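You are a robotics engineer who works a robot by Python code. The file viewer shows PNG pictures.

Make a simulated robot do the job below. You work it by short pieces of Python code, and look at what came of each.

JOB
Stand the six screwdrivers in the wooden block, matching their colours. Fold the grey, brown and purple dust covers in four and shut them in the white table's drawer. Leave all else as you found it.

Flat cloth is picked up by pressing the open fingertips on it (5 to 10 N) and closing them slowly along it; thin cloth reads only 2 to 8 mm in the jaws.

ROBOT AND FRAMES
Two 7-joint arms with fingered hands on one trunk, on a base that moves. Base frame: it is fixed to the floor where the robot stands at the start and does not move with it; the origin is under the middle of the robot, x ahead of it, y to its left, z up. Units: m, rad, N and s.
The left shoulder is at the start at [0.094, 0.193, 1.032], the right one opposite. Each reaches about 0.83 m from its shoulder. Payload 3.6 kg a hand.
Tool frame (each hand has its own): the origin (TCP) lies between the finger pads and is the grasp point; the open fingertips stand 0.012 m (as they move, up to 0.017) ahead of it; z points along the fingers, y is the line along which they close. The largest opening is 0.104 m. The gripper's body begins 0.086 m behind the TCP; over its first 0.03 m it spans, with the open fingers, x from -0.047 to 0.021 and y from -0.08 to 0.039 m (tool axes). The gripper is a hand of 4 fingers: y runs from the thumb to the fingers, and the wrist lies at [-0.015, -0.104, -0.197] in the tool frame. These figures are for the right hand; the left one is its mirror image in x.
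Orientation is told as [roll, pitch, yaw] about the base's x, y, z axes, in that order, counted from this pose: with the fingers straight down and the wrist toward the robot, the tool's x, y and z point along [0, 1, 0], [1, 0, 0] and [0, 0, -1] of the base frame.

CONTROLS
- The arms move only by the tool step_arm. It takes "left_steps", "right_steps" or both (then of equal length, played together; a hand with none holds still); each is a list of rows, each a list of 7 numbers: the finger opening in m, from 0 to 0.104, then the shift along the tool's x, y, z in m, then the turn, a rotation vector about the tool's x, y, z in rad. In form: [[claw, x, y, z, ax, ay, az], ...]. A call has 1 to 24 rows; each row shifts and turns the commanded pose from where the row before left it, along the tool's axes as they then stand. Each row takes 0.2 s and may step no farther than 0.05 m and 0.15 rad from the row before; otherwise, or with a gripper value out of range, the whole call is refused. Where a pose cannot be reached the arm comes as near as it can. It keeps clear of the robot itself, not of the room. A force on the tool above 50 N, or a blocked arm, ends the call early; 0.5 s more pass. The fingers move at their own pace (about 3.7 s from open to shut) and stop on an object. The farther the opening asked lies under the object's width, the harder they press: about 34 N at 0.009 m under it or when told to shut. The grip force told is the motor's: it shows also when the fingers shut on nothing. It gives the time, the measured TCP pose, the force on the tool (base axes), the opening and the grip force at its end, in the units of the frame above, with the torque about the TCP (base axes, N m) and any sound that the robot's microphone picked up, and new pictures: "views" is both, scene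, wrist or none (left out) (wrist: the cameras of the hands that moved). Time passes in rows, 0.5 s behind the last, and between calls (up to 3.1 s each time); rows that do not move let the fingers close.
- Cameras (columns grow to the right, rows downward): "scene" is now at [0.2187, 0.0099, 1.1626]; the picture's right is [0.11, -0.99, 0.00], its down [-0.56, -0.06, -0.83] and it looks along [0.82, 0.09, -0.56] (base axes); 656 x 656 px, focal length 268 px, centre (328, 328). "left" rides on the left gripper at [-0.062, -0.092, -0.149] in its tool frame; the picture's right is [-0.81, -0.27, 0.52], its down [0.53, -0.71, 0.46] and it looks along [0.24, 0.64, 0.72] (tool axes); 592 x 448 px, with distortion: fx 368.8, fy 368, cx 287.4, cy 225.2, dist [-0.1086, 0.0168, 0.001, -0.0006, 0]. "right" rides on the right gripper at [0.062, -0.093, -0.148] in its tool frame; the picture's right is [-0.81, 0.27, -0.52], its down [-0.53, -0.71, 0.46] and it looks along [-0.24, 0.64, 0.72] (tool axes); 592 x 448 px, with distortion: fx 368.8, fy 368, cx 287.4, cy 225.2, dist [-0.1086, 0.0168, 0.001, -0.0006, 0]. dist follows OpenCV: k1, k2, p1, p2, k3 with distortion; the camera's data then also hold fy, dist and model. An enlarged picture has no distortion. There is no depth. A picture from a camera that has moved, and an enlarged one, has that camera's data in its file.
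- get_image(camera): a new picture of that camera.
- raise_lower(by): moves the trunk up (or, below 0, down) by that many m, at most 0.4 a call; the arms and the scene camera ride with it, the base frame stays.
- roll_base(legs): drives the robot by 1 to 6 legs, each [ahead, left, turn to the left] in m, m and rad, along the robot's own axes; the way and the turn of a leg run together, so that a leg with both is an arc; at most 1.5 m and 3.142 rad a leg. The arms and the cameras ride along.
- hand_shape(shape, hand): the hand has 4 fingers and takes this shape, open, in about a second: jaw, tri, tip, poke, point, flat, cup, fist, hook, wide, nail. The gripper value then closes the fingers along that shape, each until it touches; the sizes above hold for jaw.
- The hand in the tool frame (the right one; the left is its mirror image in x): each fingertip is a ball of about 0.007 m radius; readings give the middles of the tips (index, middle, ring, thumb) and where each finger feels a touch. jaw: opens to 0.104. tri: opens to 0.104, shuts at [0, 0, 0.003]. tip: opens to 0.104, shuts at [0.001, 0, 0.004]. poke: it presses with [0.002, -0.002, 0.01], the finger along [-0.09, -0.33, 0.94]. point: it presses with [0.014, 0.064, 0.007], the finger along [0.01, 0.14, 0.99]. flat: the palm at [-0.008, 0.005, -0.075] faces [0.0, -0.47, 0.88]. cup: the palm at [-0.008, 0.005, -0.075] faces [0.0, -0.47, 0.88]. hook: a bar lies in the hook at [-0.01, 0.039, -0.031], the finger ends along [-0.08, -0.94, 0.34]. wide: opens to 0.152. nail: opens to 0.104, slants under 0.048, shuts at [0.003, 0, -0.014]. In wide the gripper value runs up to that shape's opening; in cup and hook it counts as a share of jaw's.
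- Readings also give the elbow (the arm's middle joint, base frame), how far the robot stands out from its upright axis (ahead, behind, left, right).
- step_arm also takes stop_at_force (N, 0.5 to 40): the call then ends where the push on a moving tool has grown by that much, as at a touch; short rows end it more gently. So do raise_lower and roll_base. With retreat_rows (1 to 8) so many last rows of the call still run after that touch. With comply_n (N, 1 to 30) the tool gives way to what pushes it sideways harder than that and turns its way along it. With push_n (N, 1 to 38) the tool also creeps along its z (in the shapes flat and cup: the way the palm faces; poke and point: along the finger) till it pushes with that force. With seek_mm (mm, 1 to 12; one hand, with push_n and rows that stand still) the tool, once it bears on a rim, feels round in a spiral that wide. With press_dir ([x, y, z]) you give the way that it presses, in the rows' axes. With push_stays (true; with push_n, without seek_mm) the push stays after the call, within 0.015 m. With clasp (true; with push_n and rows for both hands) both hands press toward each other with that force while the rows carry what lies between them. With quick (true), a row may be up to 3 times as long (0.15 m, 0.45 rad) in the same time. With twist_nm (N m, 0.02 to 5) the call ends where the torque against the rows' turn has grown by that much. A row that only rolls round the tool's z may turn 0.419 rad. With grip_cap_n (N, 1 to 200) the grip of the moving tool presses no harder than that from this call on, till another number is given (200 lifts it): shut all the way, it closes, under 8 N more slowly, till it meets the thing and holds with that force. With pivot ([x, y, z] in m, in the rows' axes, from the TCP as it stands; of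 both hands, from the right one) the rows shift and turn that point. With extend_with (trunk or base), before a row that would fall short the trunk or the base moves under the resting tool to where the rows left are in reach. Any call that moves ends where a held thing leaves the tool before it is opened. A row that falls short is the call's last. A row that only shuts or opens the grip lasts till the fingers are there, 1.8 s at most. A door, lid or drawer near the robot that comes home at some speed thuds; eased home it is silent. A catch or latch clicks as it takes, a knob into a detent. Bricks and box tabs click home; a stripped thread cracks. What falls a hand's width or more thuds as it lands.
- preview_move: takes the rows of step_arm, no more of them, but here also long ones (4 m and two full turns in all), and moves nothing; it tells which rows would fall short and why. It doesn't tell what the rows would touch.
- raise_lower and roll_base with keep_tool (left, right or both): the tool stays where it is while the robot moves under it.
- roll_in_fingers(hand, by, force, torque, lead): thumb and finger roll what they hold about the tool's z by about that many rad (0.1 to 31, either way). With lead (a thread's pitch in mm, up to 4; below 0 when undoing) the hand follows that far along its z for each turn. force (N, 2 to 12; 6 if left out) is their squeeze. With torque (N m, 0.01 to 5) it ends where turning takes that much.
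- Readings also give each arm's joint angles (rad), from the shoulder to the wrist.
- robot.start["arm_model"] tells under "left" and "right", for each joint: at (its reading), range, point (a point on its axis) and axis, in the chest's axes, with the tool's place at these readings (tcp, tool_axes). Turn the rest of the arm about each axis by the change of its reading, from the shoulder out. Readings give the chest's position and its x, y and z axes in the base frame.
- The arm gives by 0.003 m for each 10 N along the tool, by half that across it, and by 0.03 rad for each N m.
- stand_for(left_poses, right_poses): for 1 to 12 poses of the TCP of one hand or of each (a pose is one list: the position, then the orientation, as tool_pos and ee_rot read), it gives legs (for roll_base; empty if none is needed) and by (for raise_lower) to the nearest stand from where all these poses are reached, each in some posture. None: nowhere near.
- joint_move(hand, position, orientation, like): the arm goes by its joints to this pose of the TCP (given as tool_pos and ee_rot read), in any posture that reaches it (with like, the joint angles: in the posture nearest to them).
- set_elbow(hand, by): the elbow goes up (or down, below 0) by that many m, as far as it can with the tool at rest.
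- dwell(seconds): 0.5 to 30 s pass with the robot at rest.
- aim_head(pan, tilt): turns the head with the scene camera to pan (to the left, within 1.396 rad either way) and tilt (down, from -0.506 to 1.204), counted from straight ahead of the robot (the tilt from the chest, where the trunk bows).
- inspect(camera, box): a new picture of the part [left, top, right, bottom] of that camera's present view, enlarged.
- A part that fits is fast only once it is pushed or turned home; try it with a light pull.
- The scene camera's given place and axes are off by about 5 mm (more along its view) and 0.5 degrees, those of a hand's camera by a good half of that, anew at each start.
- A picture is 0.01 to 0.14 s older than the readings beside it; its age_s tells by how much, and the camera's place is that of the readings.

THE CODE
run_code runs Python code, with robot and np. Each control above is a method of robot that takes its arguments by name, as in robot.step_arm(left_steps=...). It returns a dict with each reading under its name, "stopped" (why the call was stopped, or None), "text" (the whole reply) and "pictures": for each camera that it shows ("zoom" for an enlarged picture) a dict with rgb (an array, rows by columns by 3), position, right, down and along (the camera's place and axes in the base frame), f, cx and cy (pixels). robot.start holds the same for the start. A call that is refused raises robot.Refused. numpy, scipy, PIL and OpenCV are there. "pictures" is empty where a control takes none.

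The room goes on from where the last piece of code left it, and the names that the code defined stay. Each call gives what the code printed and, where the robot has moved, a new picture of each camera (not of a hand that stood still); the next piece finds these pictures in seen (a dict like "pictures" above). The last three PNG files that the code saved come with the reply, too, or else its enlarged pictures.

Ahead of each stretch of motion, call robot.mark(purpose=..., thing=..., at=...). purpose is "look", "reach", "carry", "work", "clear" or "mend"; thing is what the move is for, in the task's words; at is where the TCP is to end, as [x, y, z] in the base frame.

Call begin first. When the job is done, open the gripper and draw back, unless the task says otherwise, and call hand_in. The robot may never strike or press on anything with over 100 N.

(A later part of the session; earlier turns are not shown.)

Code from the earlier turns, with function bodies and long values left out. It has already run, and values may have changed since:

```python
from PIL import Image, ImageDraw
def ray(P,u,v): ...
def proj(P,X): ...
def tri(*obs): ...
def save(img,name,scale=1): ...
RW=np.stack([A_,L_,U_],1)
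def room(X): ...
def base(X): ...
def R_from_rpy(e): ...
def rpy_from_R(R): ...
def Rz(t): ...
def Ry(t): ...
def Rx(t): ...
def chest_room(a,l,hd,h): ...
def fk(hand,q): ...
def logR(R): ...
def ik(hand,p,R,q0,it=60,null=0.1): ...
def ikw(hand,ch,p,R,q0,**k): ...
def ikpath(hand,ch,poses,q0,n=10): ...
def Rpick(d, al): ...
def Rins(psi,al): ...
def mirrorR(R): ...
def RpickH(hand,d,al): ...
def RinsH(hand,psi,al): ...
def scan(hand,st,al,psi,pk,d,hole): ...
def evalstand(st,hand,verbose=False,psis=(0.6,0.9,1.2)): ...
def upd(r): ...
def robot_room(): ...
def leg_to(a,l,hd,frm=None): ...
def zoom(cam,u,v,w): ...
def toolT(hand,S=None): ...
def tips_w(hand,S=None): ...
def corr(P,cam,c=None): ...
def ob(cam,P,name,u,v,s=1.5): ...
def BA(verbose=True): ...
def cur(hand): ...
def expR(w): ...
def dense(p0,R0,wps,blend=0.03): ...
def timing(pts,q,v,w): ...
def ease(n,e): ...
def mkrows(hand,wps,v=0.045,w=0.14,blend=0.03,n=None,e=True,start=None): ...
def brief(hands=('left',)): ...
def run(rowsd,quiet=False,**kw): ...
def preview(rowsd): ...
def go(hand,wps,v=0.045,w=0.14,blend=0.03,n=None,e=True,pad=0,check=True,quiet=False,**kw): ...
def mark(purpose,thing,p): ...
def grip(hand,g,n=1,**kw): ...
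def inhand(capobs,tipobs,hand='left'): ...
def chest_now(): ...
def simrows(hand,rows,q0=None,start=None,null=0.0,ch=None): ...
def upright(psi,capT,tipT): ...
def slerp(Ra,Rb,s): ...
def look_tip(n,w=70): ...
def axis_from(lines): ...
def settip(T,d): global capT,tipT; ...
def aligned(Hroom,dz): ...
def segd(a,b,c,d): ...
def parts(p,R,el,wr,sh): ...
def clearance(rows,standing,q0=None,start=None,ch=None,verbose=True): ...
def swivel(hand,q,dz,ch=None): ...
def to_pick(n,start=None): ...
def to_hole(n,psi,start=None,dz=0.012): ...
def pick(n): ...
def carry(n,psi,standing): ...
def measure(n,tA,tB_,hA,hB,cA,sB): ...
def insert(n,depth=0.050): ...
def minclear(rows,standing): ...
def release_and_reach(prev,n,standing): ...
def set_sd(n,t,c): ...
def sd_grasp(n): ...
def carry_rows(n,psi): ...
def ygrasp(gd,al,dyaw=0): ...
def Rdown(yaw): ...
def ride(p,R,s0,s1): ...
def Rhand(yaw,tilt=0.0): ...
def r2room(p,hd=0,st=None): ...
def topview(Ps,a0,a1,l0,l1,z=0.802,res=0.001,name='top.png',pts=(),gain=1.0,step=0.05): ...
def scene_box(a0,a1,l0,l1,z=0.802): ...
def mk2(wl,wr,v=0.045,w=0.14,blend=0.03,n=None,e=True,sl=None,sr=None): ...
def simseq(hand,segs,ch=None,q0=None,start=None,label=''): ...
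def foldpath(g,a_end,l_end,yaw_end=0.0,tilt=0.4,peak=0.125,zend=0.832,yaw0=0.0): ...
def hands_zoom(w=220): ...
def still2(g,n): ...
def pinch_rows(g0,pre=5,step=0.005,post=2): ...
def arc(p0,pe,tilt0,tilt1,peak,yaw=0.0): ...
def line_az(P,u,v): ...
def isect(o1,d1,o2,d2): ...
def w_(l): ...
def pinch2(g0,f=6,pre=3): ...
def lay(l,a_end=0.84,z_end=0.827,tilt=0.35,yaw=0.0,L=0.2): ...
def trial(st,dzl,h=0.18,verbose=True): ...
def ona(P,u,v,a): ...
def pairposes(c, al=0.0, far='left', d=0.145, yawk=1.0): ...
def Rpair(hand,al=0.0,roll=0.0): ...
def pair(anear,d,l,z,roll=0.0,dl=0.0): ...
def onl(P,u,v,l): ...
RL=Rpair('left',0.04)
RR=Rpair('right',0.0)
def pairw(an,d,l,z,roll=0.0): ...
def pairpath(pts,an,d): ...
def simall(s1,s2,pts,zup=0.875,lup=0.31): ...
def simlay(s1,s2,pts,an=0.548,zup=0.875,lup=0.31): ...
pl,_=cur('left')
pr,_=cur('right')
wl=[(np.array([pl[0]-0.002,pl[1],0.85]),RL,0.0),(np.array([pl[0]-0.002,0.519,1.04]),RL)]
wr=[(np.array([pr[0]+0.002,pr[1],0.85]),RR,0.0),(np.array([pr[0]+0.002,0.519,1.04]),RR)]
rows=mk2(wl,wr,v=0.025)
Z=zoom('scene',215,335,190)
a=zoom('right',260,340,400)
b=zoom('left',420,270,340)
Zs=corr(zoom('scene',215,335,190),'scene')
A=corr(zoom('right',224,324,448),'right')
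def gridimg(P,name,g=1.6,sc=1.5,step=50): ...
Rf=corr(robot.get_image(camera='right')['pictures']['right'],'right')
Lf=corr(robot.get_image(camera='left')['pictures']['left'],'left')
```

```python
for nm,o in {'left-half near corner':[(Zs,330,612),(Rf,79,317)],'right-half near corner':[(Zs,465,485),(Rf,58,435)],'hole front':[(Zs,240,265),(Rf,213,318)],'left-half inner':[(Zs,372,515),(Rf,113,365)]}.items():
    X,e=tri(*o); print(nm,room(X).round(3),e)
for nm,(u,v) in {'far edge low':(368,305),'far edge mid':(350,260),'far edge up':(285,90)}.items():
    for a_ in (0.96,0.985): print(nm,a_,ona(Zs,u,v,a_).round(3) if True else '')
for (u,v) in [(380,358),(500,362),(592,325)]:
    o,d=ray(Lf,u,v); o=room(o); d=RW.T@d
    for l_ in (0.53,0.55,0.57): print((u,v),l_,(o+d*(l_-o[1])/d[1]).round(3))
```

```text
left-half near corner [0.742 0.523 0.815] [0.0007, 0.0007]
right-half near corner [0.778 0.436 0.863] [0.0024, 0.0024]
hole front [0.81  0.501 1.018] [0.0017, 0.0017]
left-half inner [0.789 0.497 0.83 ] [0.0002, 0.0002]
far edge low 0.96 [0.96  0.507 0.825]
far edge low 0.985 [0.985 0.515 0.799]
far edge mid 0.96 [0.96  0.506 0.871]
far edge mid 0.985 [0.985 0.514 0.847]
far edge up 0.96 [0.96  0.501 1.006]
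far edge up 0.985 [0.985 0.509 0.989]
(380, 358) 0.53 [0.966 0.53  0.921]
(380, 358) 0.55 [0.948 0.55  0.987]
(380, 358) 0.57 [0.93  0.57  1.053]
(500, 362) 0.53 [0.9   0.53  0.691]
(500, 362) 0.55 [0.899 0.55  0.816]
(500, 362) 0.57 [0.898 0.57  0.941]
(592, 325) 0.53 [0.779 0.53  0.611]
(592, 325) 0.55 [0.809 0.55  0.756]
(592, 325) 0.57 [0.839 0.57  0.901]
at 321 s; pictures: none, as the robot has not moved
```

```python
s1=robot_room(); dB=cur('left')[0][0]-cur('right')[0][0]; print(dB)
def pathL(l_end=0.552,a_td=0.595,a_end=0.556,d=dB):
    P=[(a_td,l_end-0.205,1.02,0),(a_td,l_end-0.215,0.962,0),(a_td-0.003,l_end-0.19,0.917,-0.03),(0.5*(a_td+a_end)-0.003,l_end-0.103,0.80,-0.12),(a_end+0.003,l_end-0.033,0.745,-0.22),(a_end,l_end,0.727,-0.25)]
    W=[pairw(a,d,l,z,r) for a,l,z,r in P]; return [w[0] for w in W],[w[1] for w in W]
wl,wr=pathL()
for s2 in [(0.14,0.36,-0.2),(0.13,0.38,-0.15),(0.15,0.40,-0.25),(0.14,0.34,-0.12)]:
    print('---',s2)
    for h,w in (('left',wl),('right',wr)):
        st=ride(*cur(h),s1,s2); print('  ride',st[0].round(3))
        Rh=RL if h=='left' else RR
        simseq(h,[w[:2],w[2:],[(w[-1][0]-w[-1][1][:,2]*0.04,w[-1][1]),(w[-1][0]+[0,-0.03,0.14],Rh)]],ch=chest_room(*s2,0.18),start=st)
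```

```text
0.12666958058029543
--- (0.14, 0.36, -0.2)
  ride [0.768 0.497 1.036]
 left [0.72 0.34 0.96] [ 1.46  0.51 -0.79  1.36  1.41 -1.41 -0.78] m 0.38 e 0.000 elb [0.51 0.62 1.08] l[0.62 0.67] zmin 1.08 wr [0.73 0.44 1.16]
 left [0.68 0.55 0.73] [ 0.98  0.68 -0.54  0.79  1.83 -1.3  -1.86] m 0.63 e 0.000 elb [0.42 0.69 1.01] l[0.63 0.69] zmin 1.01 wr [0.69 0.7  0.89]
 left [0.68 0.52 0.87] [ 1.08  0.92 -0.64  1.48  1.62 -1.3  -1.15] m 0.70 e 0.000 elb [0.42 0.74 1.06] l[0.70 0.74] zmin 1.01 wr [0.69 0.63 1.06]
  ride [0.641 0.495 1.037]
 right [0.6  0.34 0.96] [ 1.85  0.41 -1.54  1.61  1.83 -1.02 -0.68] m 0.35 e 0.000 elb [0.43 0.01 1.17] l[0.01 0.14] zmin 1.17 wr [0.61 0.23 1.16]
 right [0.56 0.55 0.73] [ 1.42 -0.4  -1.81  0.58  1.5  -0.87 -0.7 ] m 0.00 e 0.076 elb [0.41 0.26 1.05] l[0.02 0.26] zmin 1.05 wr [0.59 0.45 0.92]
 right [0.56 0.52 0.87] [ 1.66 -0.08 -1.64  1.35  1.5  -0.85 -0.42] m 0.00 e 0.063 elb [0.46 0.15 1.11] l[0.15 0.26] zmin 1.06 wr [0.57 0.42 1.06]
--- (0.13, 0.38, -0.15)
  ride [0.75  0.548 1.036]
 left [0.72 0.34 0.96] [ 1.52  0.37 -0.84  1.21  1.39 -1.4  -0.82] m 0.37 e 0.000 elb [0.5  0.61 1.09] l[0.61 0.70] zmin 1.09 wr [0.73 0.44 1.16]
 left [0.68 0.55 0.73] [ 1.09  0.57 -0.59  0.69  1.77 -1.31 -1.86] m 0.64 e 0.000 elb [0.43 0.69 1.01] l[0.62 0.69] zmin 1.01 wr [0.69 0.7  0.89]
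 left [0.68 0.52 0.87] [ 1.18  0.79 -0.71  1.4   1.56 -1.33 -1.14] m 0.67 e 0.000 elb [0.42 0.74 1.05] l[0.71 0.74] zmin 1.01 wr [0.69 0.63 1.06]
  ride [0.624 0.54  1.037]
 right [0.6  0.34 0.96] [ 1.85  0.51 -1.52  1.63  1.85 -1.04 -0.72] m 0.36 e 0.000 elb [0.42 0.01 1.17] l[0.01 0.17] zmin 1.17 wr [0.61 0.23 1.16]
 right [0.56 0.55 0.73] [ 1.47 -0.38 -1.82  0.71  1.52 -0.85 -0.65] m 0.03 e 0.000 elb [0.42 0.28 1.06] l[0.02 0.28] zmin 1.06 wr [0.57 0.5  0.94]
 right [0.56 0.52 0.87] [ 1.71  0.03 -1.68  1.41  1.55 -0.81 -0.42] m 0.04 e 0.000 elb [0.46 0.16 1.12] l[0.16 0.28] zmin 1.07 wr [0.57 0.42 1.06]
--- (0.15, 0.4, -0.25)
  ride [0.784 0.505 1.036]
 left [0.72 0.34 0.96] [ 1.44  0.51 -0.81  1.42  1.37 -1.38 -0.68] m 0.38 e 0.000 elb [0.53 0.64 1.08] l[0.64 0.69] zmin 1.08 wr [0.73 0.44 1.16]
 left [0.68 0.55 0.73] [ 0.85  0.74 -0.53  1.02  1.85 -1.18 -1.73] m 0.67 e 0.000 elb [0.42 0.74 1.  ] l[0.65 0.74] zmin 1.00 wr [0.69 0.7  0.89]
 left [0.68 0.52 0.87] [ 1.03  0.95 -0.65  1.6   1.59 -1.23 -1.03] m 0.78 e 0.000 elb [0.44 0.78 1.06] l[0.75 0.78] zmin 1.01 wr [0.69 0.63 1.06]
  ride [0.657 0.51  1.037]
 right [0.6  0.34 0.96] [ 1.84  0.45 -1.52  1.64  1.86 -1.06 -0.76] m 0.36 e 0.000 elb [0.41 0.02 1.17] l[0.02 0.16] zmin 1.17 wr [0.61 0.23 1.16]
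 right [0.56 0.55 0.73] [ 1.46 -0.38 -1.86  0.82  1.48 -0.85 -0.61] m 0.02 e 0.000 elb [0.42 0.28 1.06] l[0.03 0.28] zmin 1.06 wr [0.57 0.5  0.94]
 right [0.56 0.52 0.87] [ 1.69 -0.01 -1.69  1.46  1.54 -0.83 -0.43] m 0.03 e 0.000 elb [0.46 0.16 1.11] l[0.16 0.27] zmin 1.07 wr [0.57 0.42 1.06]
--- (0.14, 0.34, -0.12)
  ride [0.755 0.526 1.036]
 left [0.72 0.34 0.96] [ 1.49  0.43 -0.82  1.29  1.42 -1.43 -0.84] m 0.37 e 0.000 elb [0.5  0.6  1.09] l[0.60 0.67] zmin 1.09 wr [0.73 0.44 1.16]
 left [0.68 0.55 0.73] [ 1.12  0.58 -0.59  0.59  1.78 -1.37 -1.95] m 0.55 e 0.000 elb [0.43 0.66 1.02] l[0.61 0.67] zmin 1.01 wr [0.69 0.7  0.89]
 left [0.68 0.52 0.87] [ 1.16  0.82 -0.68  1.39  1.6  -1.36 -1.21] m 0.63 e 0.000 elb [0.42 0.72 1.06] l[0.68 0.72] zmin 1.02 wr [0.69 0.63 1.06]
  ride [0.629 0.514 1.037]
 right [0.6  0.34 0.96] [ 1.86  0.47 -1.55  1.68  1.79 -0.98 -0.6 ] m 0.36 e 0.000 elb [ 0.45 -0.01  1.17] l[-0.01 0.15] zmin 1.17 wr [0.61 0.23 1.16]
 right [0.56 0.55 0.73] [ 1.43 -0.4  -1.81  0.57  1.51 -0.85 -0.66] m 0.00 e 0.061 elb [0.42 0.26 1.06] l[0.00 0.26] zmin 1.06 wr [0.59 0.46 0.93]
 right [0.56 0.52 0.87] [ 1.69 -0.04 -1.67  1.37  1.49 -0.81 -0.34] m 0.00 e 0.046 elb [0.48 0.15 1.11] l[0.15 0.26] zmin 1.07 wr [0.57 0.42 1.06]
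at 321 s; pictures: none, as the robot has not moved
```

```python
for s2 in [(0.15,0.41,-0.12),(0.15,0.41,-0.16),(0.14,0.42,-0.08)]:
    print('---',s2)
    for h,w in (('left',wl),('right',wr)):
        st=ride(*cur(h),s1,s2); print('  ride',st[0].round(3))
        Rh=RL if h=='left' else RR
        simseq(h,[w[:2],w[2:],[(w[-1][0]-w[-1][1][:,2]*0.04,w[-1][1]),(w[-1][0]+[0,-0.03,0.14],Rh)]],ch=chest_room(*s2,0.18),start=st)
```

```text
--- (0.15, 0.41, -0.12)
  ride [0.765 0.596 1.036]
 left [0.72 0.34 0.96] [ 1.53  0.29 -0.88  1.25  1.35 -1.38 -0.74] m 0.37 e 0.000 elb [0.52 0.63 1.09] l[0.63 0.75] zmin 1.09 wr [0.73 0.44 1.16]
 left [0.68 0.55 0.73] [ 1.01  0.57 -0.63  0.9   1.76 -1.22 -1.73] m 0.66 e 0.000 elb [0.42 0.73 1.  ] l[0.64 0.73] zmin 1.00 wr [0.69 0.7  0.89]
 left [0.68 0.52 0.87] [ 1.18  0.74 -0.76  1.49  1.51 -1.3  -1.03] m 0.71 e 0.000 elb [0.44 0.77 1.05] l[0.74 0.77] zmin 1.00 wr [0.69 0.63 1.06]
  ride [0.639 0.584 1.037]
 right [0.6  0.34 0.96] [ 1.84  0.67 -1.52  1.77  1.85 -1.03 -0.72] m 0.37 e 0.000 elb [0.42 0.01 1.17] l[0.01 0.21] zmin 1.17 wr [0.61 0.23 1.16]
 right [0.56 0.55 0.73] [ 1.51 -0.17 -1.84  1.05  1.39 -0.82 -0.43] m 0.23 e 0.000 elb [0.46 0.26 1.06] l[0.02 0.26] zmin 1.06 wr [0.57 0.5  0.94]
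 right [0.56 0.52 0.87] [ 1.7   0.18 -1.67  1.6   1.46 -0.8  -0.32] m 0.24 e 0.000 elb [0.48 0.15 1.11] l[0.15 0.26] zmin 1.07 wr [0.57 0.42 1.06]
--- (0.15, 0.41, -0.16)
  ride [0.772 0.572 1.036]
 left [0.72 0.34 0.96] [ 1.5   0.35 -0.86  1.3   1.35 -1.38 -0.72] m 0.38 e 0.000 elb [0.52 0.63 1.08] l[0.63 0.73] zmin 1.08 wr [0.73 0.44 1.16]
 left [0.68 0.55 0.73] [ 0.97  0.62 -0.6   0.95  1.78 -1.21 -1.72] m 0.66 e 0.000 elb [0.42 0.73 1.  ] l[0.64 0.73] zmin 1.00 wr [0.69 0.7  0.89]
 left [0.68 0.52 0.87] [ 1.14  0.8  -0.73  1.53  1.53 -1.28 -1.02] m 0.73 e 0.000 elb [0.44 0.77 1.05] l[0.75 0.77] zmin 1.00 wr [0.69 0.63 1.06]
  ride [0.646 0.565 1.037]
 right [0.6  0.34 0.96] [ 1.84  0.61 -1.52  1.73  1.85 -1.04 -0.73] m 0.36 e 0.000 elb [0.42 0.01 1.17] l[0.01 0.20] zmin 1.17 wr [0.61 0.23 1.16]
 right [0.56 0.55 0.73] [ 1.5  -0.22 -1.85  1.    1.41 -0.83 -0.48] m 0.18 e 0.000 elb [0.45 0.26 1.06] l[0.02 0.26] zmin 1.06 wr [0.57 0.5  0.94]
 right [0.56 0.52 0.87] [ 1.69  0.13 -1.68  1.57  1.48 -0.81 -0.36] m 0.18 e 0.000 elb [0.47 0.15 1.11] l[0.15 0.26] zmin 1.07 wr [0.57 0.42 1.06]
--- (0.14, 0.42, -0.08)
  ride [0.747 0.631 1.036]
 left [0.72 0.34 0.96] [ 1.57  0.19 -0.9   1.11  1.35 -1.37 -0.81] m 0.37 e 0.000 elb [0.51 0.62 1.1 ] l[0.62 0.77] zmin 1.10 wr [0.73 0.44 1.16]
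 left [0.68 0.55 0.73] [ 1.1   0.48 -0.66  0.77  1.72 -1.24 -1.76] m 0.62 e 0.000 elb [0.42 0.72 1.  ] l[0.63 0.72] zmin 1.00 wr [0.69 0.7  0.89]
 left [0.68 0.52 0.87] [ 1.25  0.64 -0.8   1.4   1.48 -1.32 -1.05] m 0.69 e 0.000 elb [0.43 0.76 1.05] l[0.74 0.76] zmin 1.00 wr [0.69 0.63 1.06]
  ride [0.622 0.614 1.037]
 right [0.6  0.34 0.96] [ 1.83  0.73 -1.51  1.76  1.86 -1.04 -0.75] m 0.36 e 0.000 elb [0.42 0.02 1.17] l[0.02 0.24] zmin 1.17 wr [0.61 0.23 1.16]
 right [0.56 0.55 0.73] [ 1.52 -0.1  -1.82  1.09  1.39 -0.82 -0.43] m 0.30 e 0.000 elb [0.46 0.26 1.06] l[0.03 0.26] zmin 1.06 wr [0.57 0.5  0.94]
 right [0.56 0.52 0.87] [ 1.7   0.25 -1.66  1.62  1.47 -0.8  -0.34] m 0.31 e 0.000 elb [0.47 0.15 1.11] l[0.15 0.26] zmin 1.07 wr [0.57 0.42 1.06]
at 321 s; pictures: none, as the robot has not moved
```

```python
mark('carry','brown dust cover',wl[-1][0])
r=upd(robot.roll_base(legs=[leg_to(0.14,0.40,-0.15)])); print(r['stopped'],robot_room()); brief(('left','right'))
Z=zoom('scene',215,350,220); save(np.clip(Z['rgb']*1.6,0,255),'z1.png',1.3)
```

```text
None [ 0.1383  0.4007 -0.152 ]
left p [0.7594 0.5644 1.0362] rpy [ 0.038  0.005 -1.511] F [-0.1 -0.1  0.2] w 0.0 gf 34.2 q [1.62, 0.696, -0.681, 1.105, 1.566, -1.655, -1.07] elb [0.5  0.73 1.14]
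right p [0.6329 0.5573 1.0365] rpy [0.002 0.002 1.627] F [-0.1  0.4 -0.3] w 0.0 gf 34.1 q [1.993, -0.138, -1.471, 1.042, 1.904, -1.133, -0.675] elb [0.48 0.22 1.21]
at 323 s; pictures: scene, right, left, z1.png
```

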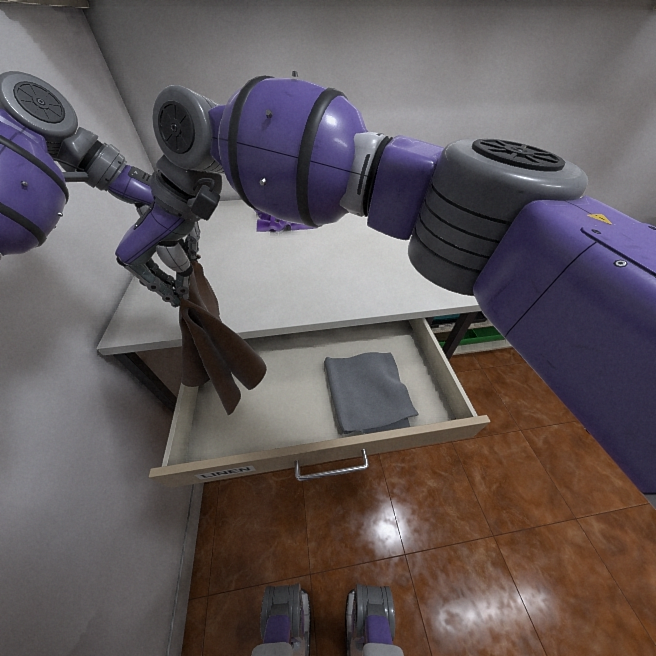

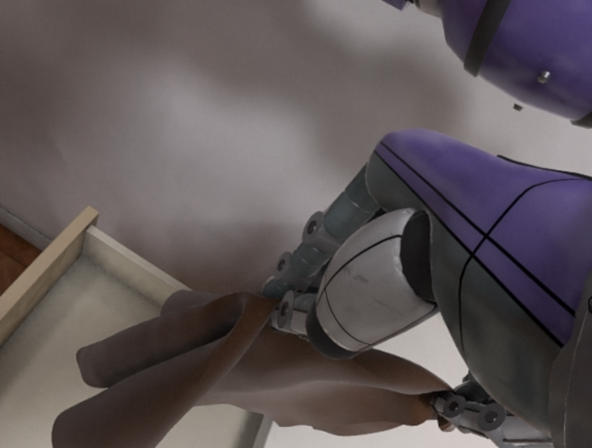

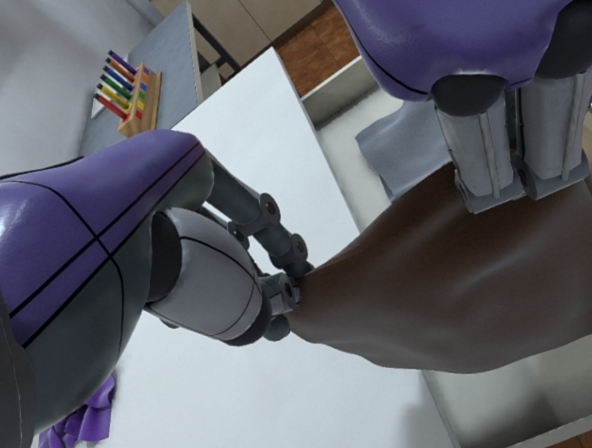

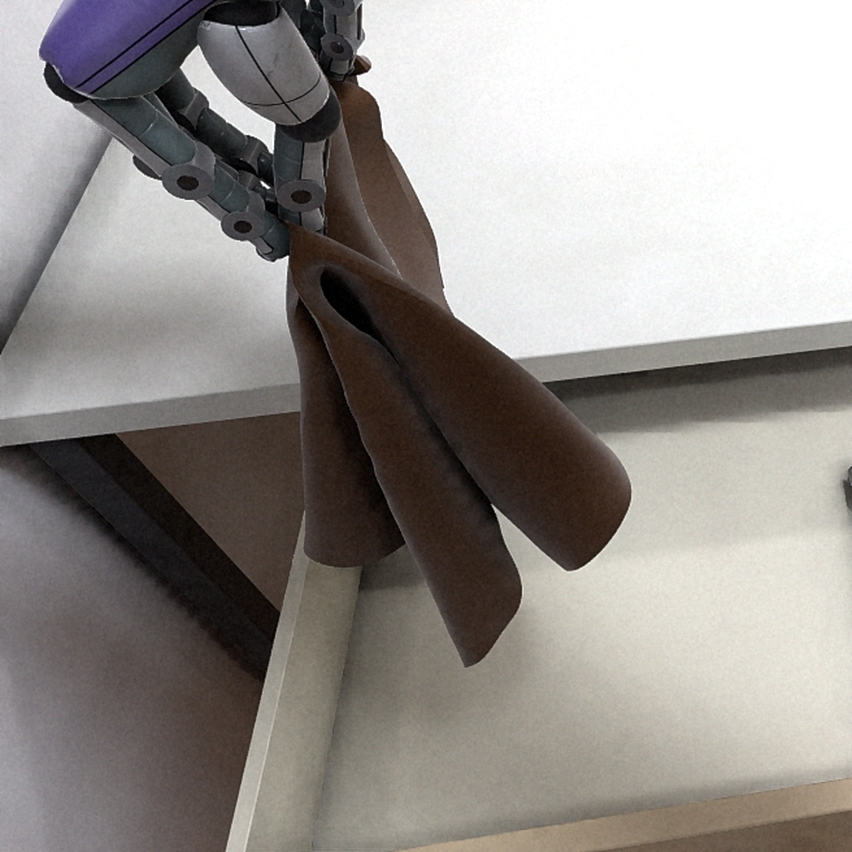

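```python
Zs=corr(zoom('scene',215,350,170),'scene')
Rf=corr(zoom('right',200,340,400),'right'); Lf=corr(robot.get_image(camera='left')['pictures']['left'],'left')
gridimg(Zs,'z1.png',2.0); gridimg(Rf,'z2.png',2.4,1.8); gridimg(Lf,'z3.png',2.0,1.8)
```

```text
at 326 s; pictures: z1.png, z2.png, z3.png
```

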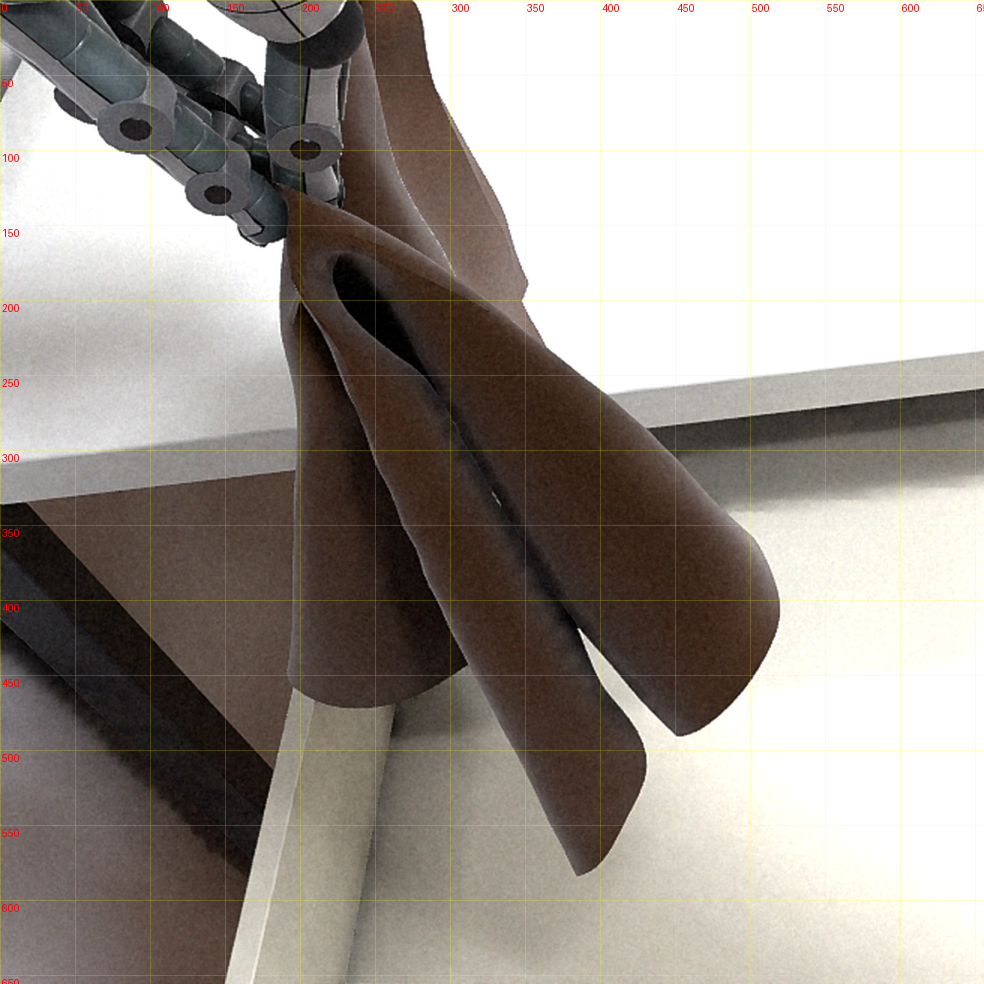

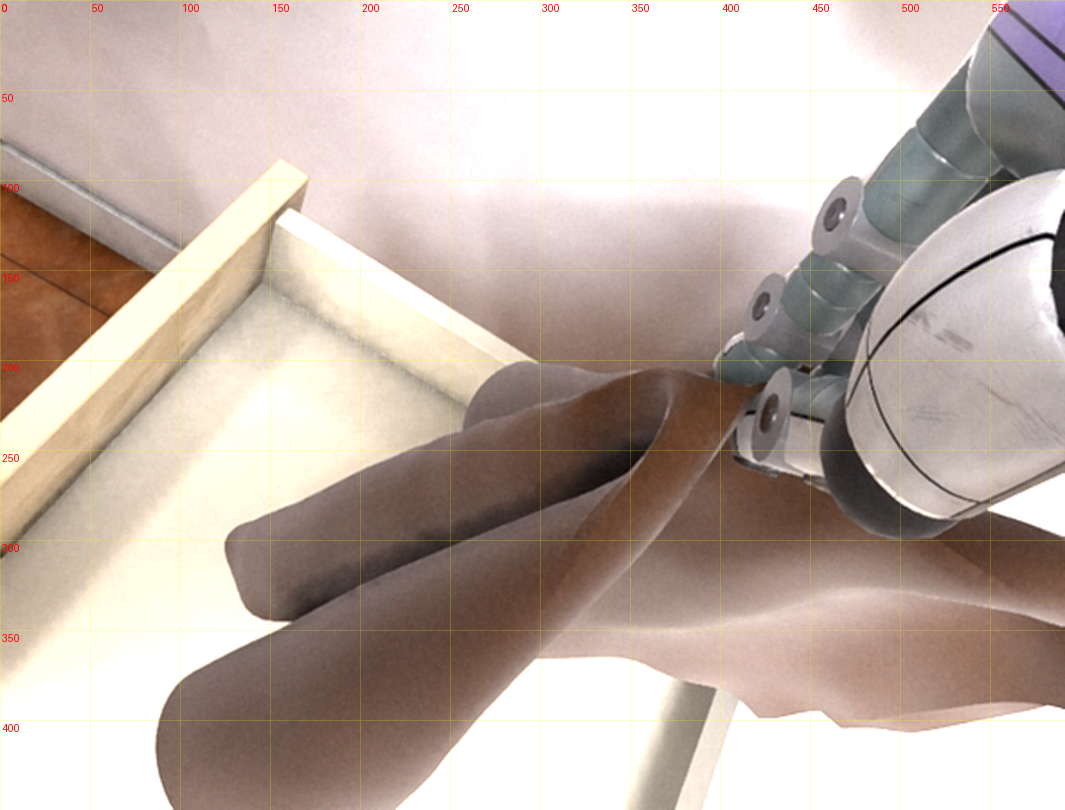

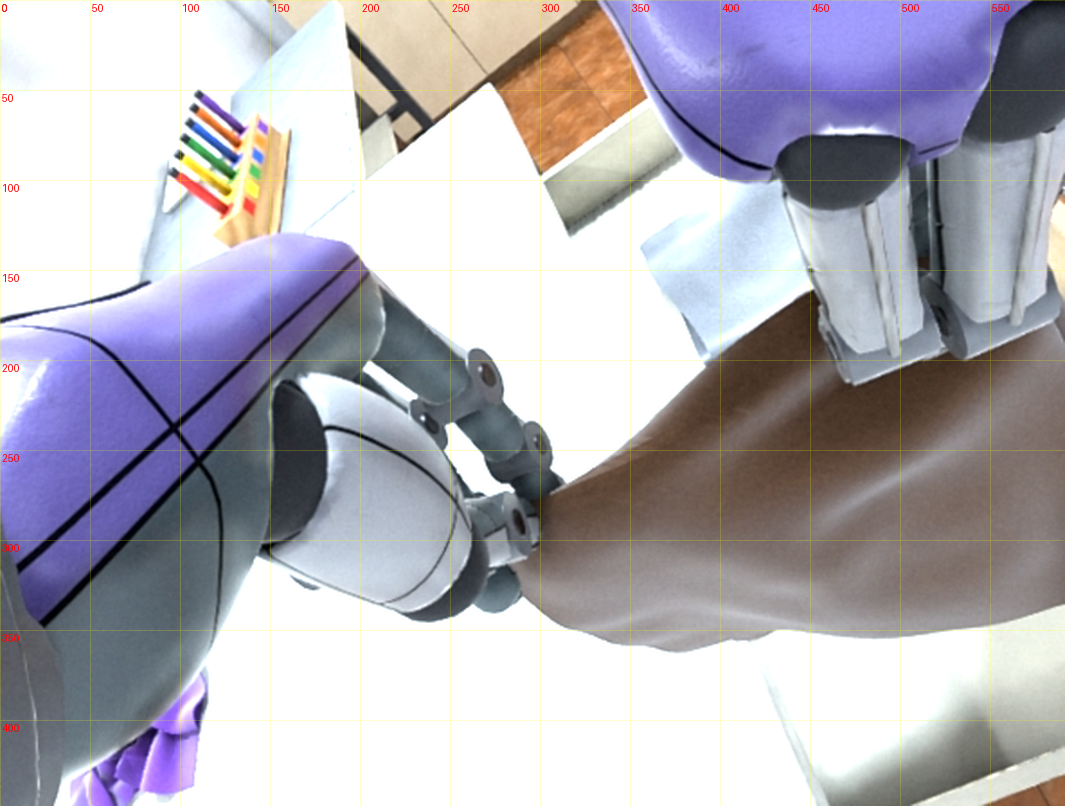

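```python
for nm,o in {'mid tip':[(Zs,385,583),(Rf,126,300)],'mid right':[(Zs,430,510),(Rf,148,343)],'right tip':[(Zs,455,490),(Rf,98,383)],'right lobe':[(Zs,510,440),(Rf,95,445)],'left lobe':[(Zs,200,463),(Rf,275,208)],'left lobe2':[(Zs,250,471),(Rf,258,235)],'far notch':[(Zs,350,190),(Rf,421,398)]}.items():
    X,e=tri(*o); print(nm,room(X).round(3),e)
```

```text
mid tip [0.549 0.534 0.788] [0.0032, 0.0032]
mid right [0.577 0.512 0.806] [0.0008, 0.0008]
right tip [0.567 0.486 0.843] [0.0036, 0.0036]
right lobe [0.584 0.461 0.854] [0.0001, 0.0001]
left lobe [0.594 0.611 0.854] [0.0022, 0.0022]
left lobe2 [0.595 0.594 0.839] [0.0011, 0.0011]
far notch [0.709 0.533 0.92 ] [0.0004, 0.0004]
at 326 s; pictures: none, as the robot has not moved
```

```python
a=zoom('right',440,410,110); b=zoom('right',330,410,160); c=zoom('scene',205,290,100); d_=zoom('left',320,330,130)
def gm(x,g=0.6): return np.clip(255*(x/255.)**g,0,255)
save(np.hstack([gm(a['rgb']),gm(b['rgb'])[:a['rgb'].shape[0]]]) if a['rgb'].shape[0]<=b['rgb'].shape[0] else np.hstack([gm(a['rgb'])[:b['rgb'].shape[0]],gm(b['rgb'])]),'z1.png',1.2)
save(gm(c['rgb']),'z2.png',1.3); save(gm(d_['rgb']),'z3.png',1.3)
```

```text
at 326 s; pictures: z1.png, z2.png, z3.png
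```

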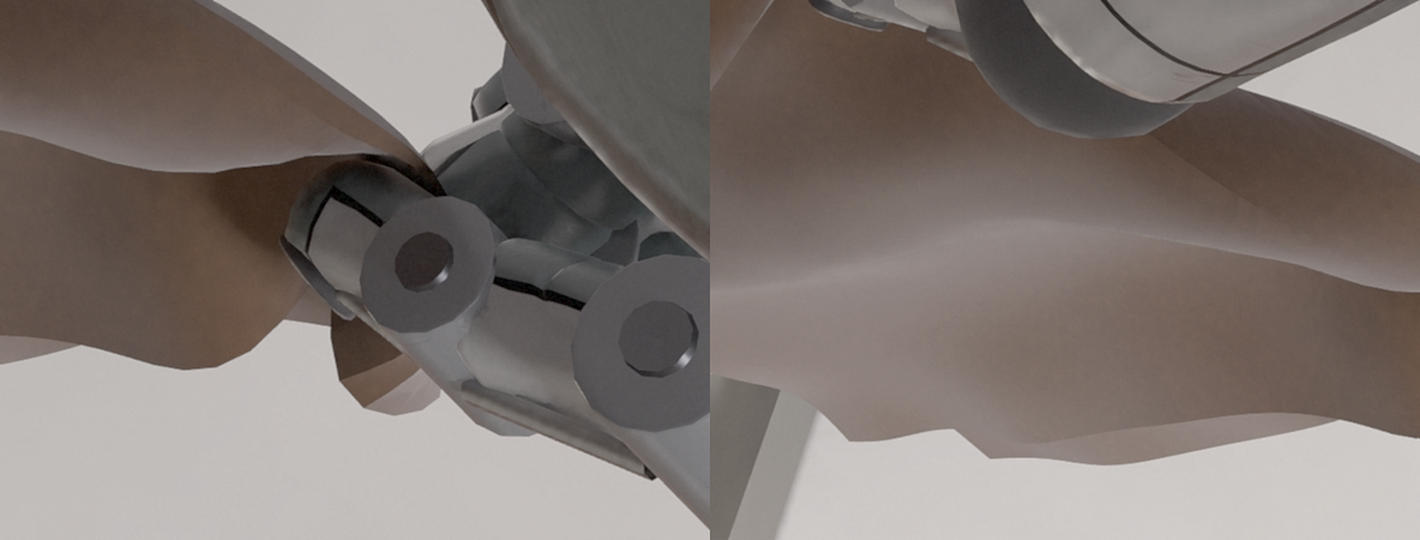

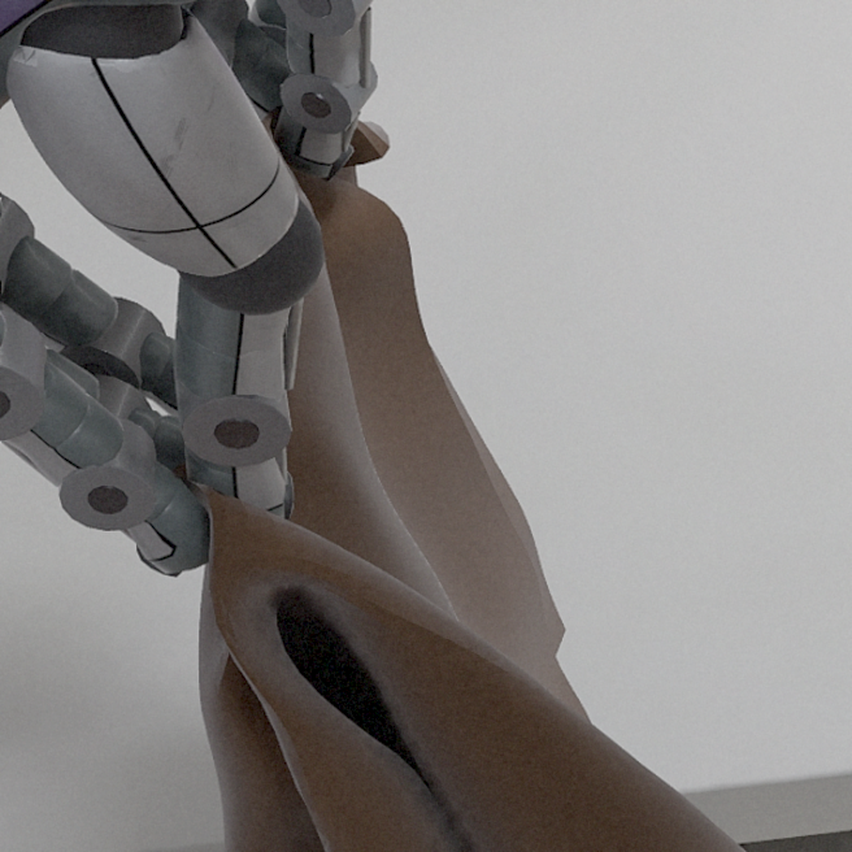

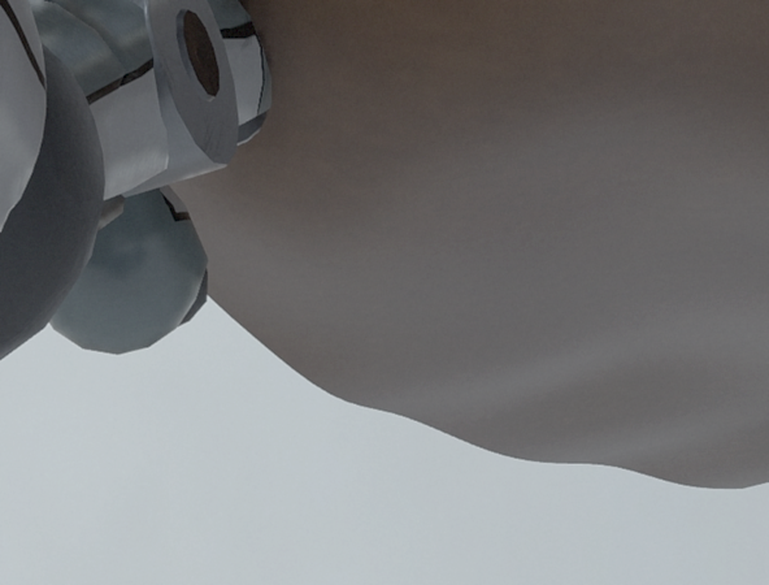

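```python
Bz=corr(zoom('right',330,410,160),'right'); Cz=corr(zoom('scene',205,290,100),'scene')
print(Bz['rgb'].shape)
c2=(Bz,(990-710)/1.2,458/1.2); c1=(Bz,(850-710)/1.2,440/1.2)
for nm,o in {'c2-notch':[c2,(Cz,565/1.3,630/1.3)],'c1-notch':[c1,(Cz,565/1.3,630/1.3)],'c1-low':[c1,(Cz,590/1.3,720/1.3)],'c2-low':[c2,(Cz,590/1.3,720/1.3)],'cross':[(Bz,(1340-710)/1.2,420/1.2),(Cz,428/1.3,345/1.3)]}.items():
    X,e=tri(*o); print(nm,room(X).round(3),e)
# epipolar curves
im=Image.fromarray(gm(Cz['rgb']).astype(np.uint8)).resize((984,984)); dr=ImageDraw.Draw(im)
for c,col in ((c1,'red'),(c2,'lime')):
    o,dv=ray(*c)
    for z in np.arange(0.80,1.0,0.02):
        X=o+dv*(z-o[2])/dv[2]; uv=proj(Cz,X[None])[0]*1.5; dr.ellipse([uv[0]-3,uv[1]-3,uv[0]+3,uv[1]+3],outline=col); dr.text((uv[0]+5,uv[1]),'%.2f'%z,fill=col)
        if abs(z-0.84)<1e-6 or abs(z-0.88)<1e-6: print(col,room(X).round(3))
im.save('z2.png')
```

```text
(450, 592, 3)
c2-notch [0.778 0.559 0.855] [0.0007, 0.0007]
c1-notch [0.709 0.532 0.92 ] [0.0001, 0.0001]
c1-low [0.744 0.549 0.853] [0.0002, 0.0002]
c2-low [0.842 0.589 0.752] [0.0014, 0.0014]
cross [0.797 0.57  0.942] [0.0014, 0.0014]
red [0.75  0.552 0.84 ]
red [0.73  0.542 0.88 ]
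lime [0.787 0.564 0.84 ]
lime [0.762 0.552 0.88 ]
at 326 s; pictures: z2.png
```

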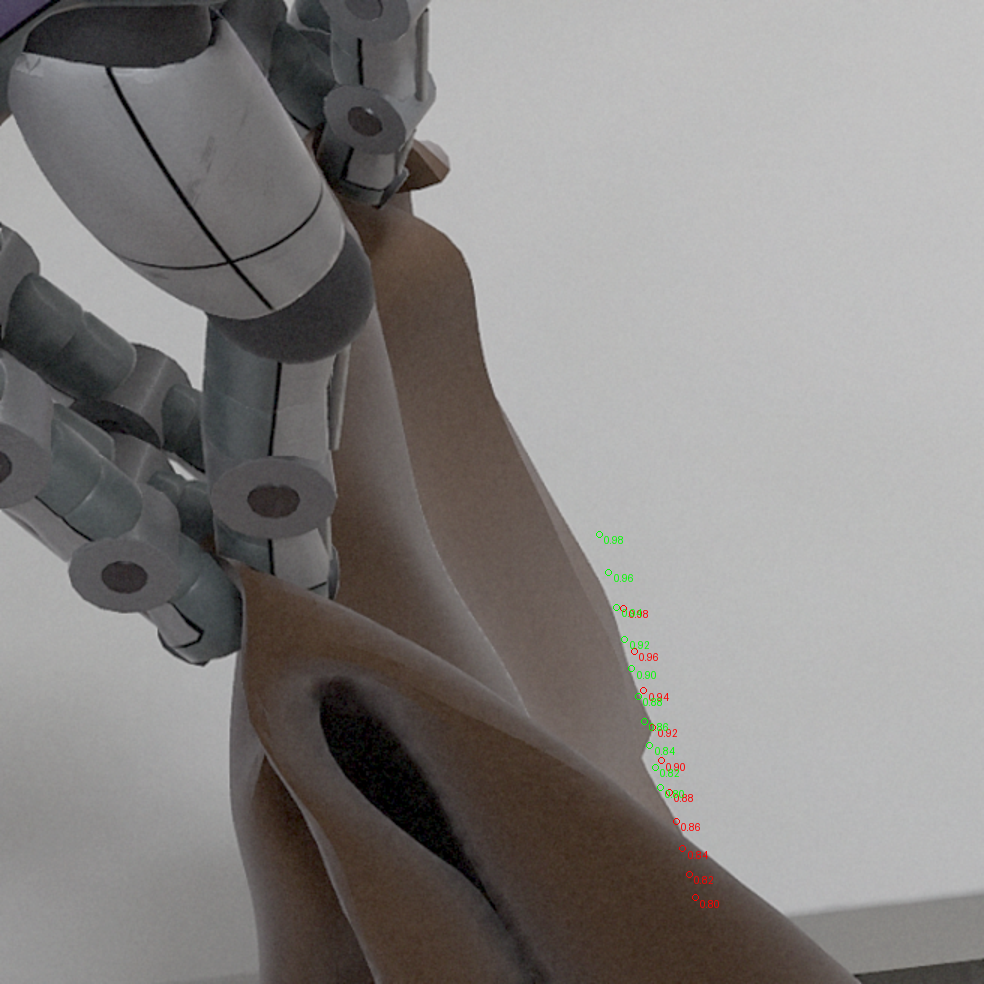

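```python
c=zoom('scene',370,393,110); d_=zoom('left',405,150,130)
def st(x,lo=1,hi=99.5):
    x=x.astype(float); a,b=np.percentile(x,lo),np.percentile(x,hi); return np.clip((x-a)/(b-a),0,1)**0.7*255
save(st(c['rgb'],1,55),'z1.png',1.5); save(st(d_['rgb']),'z2.png',1.5)
```

```text
at 326 s; pictures: z1.png, z2.png
```

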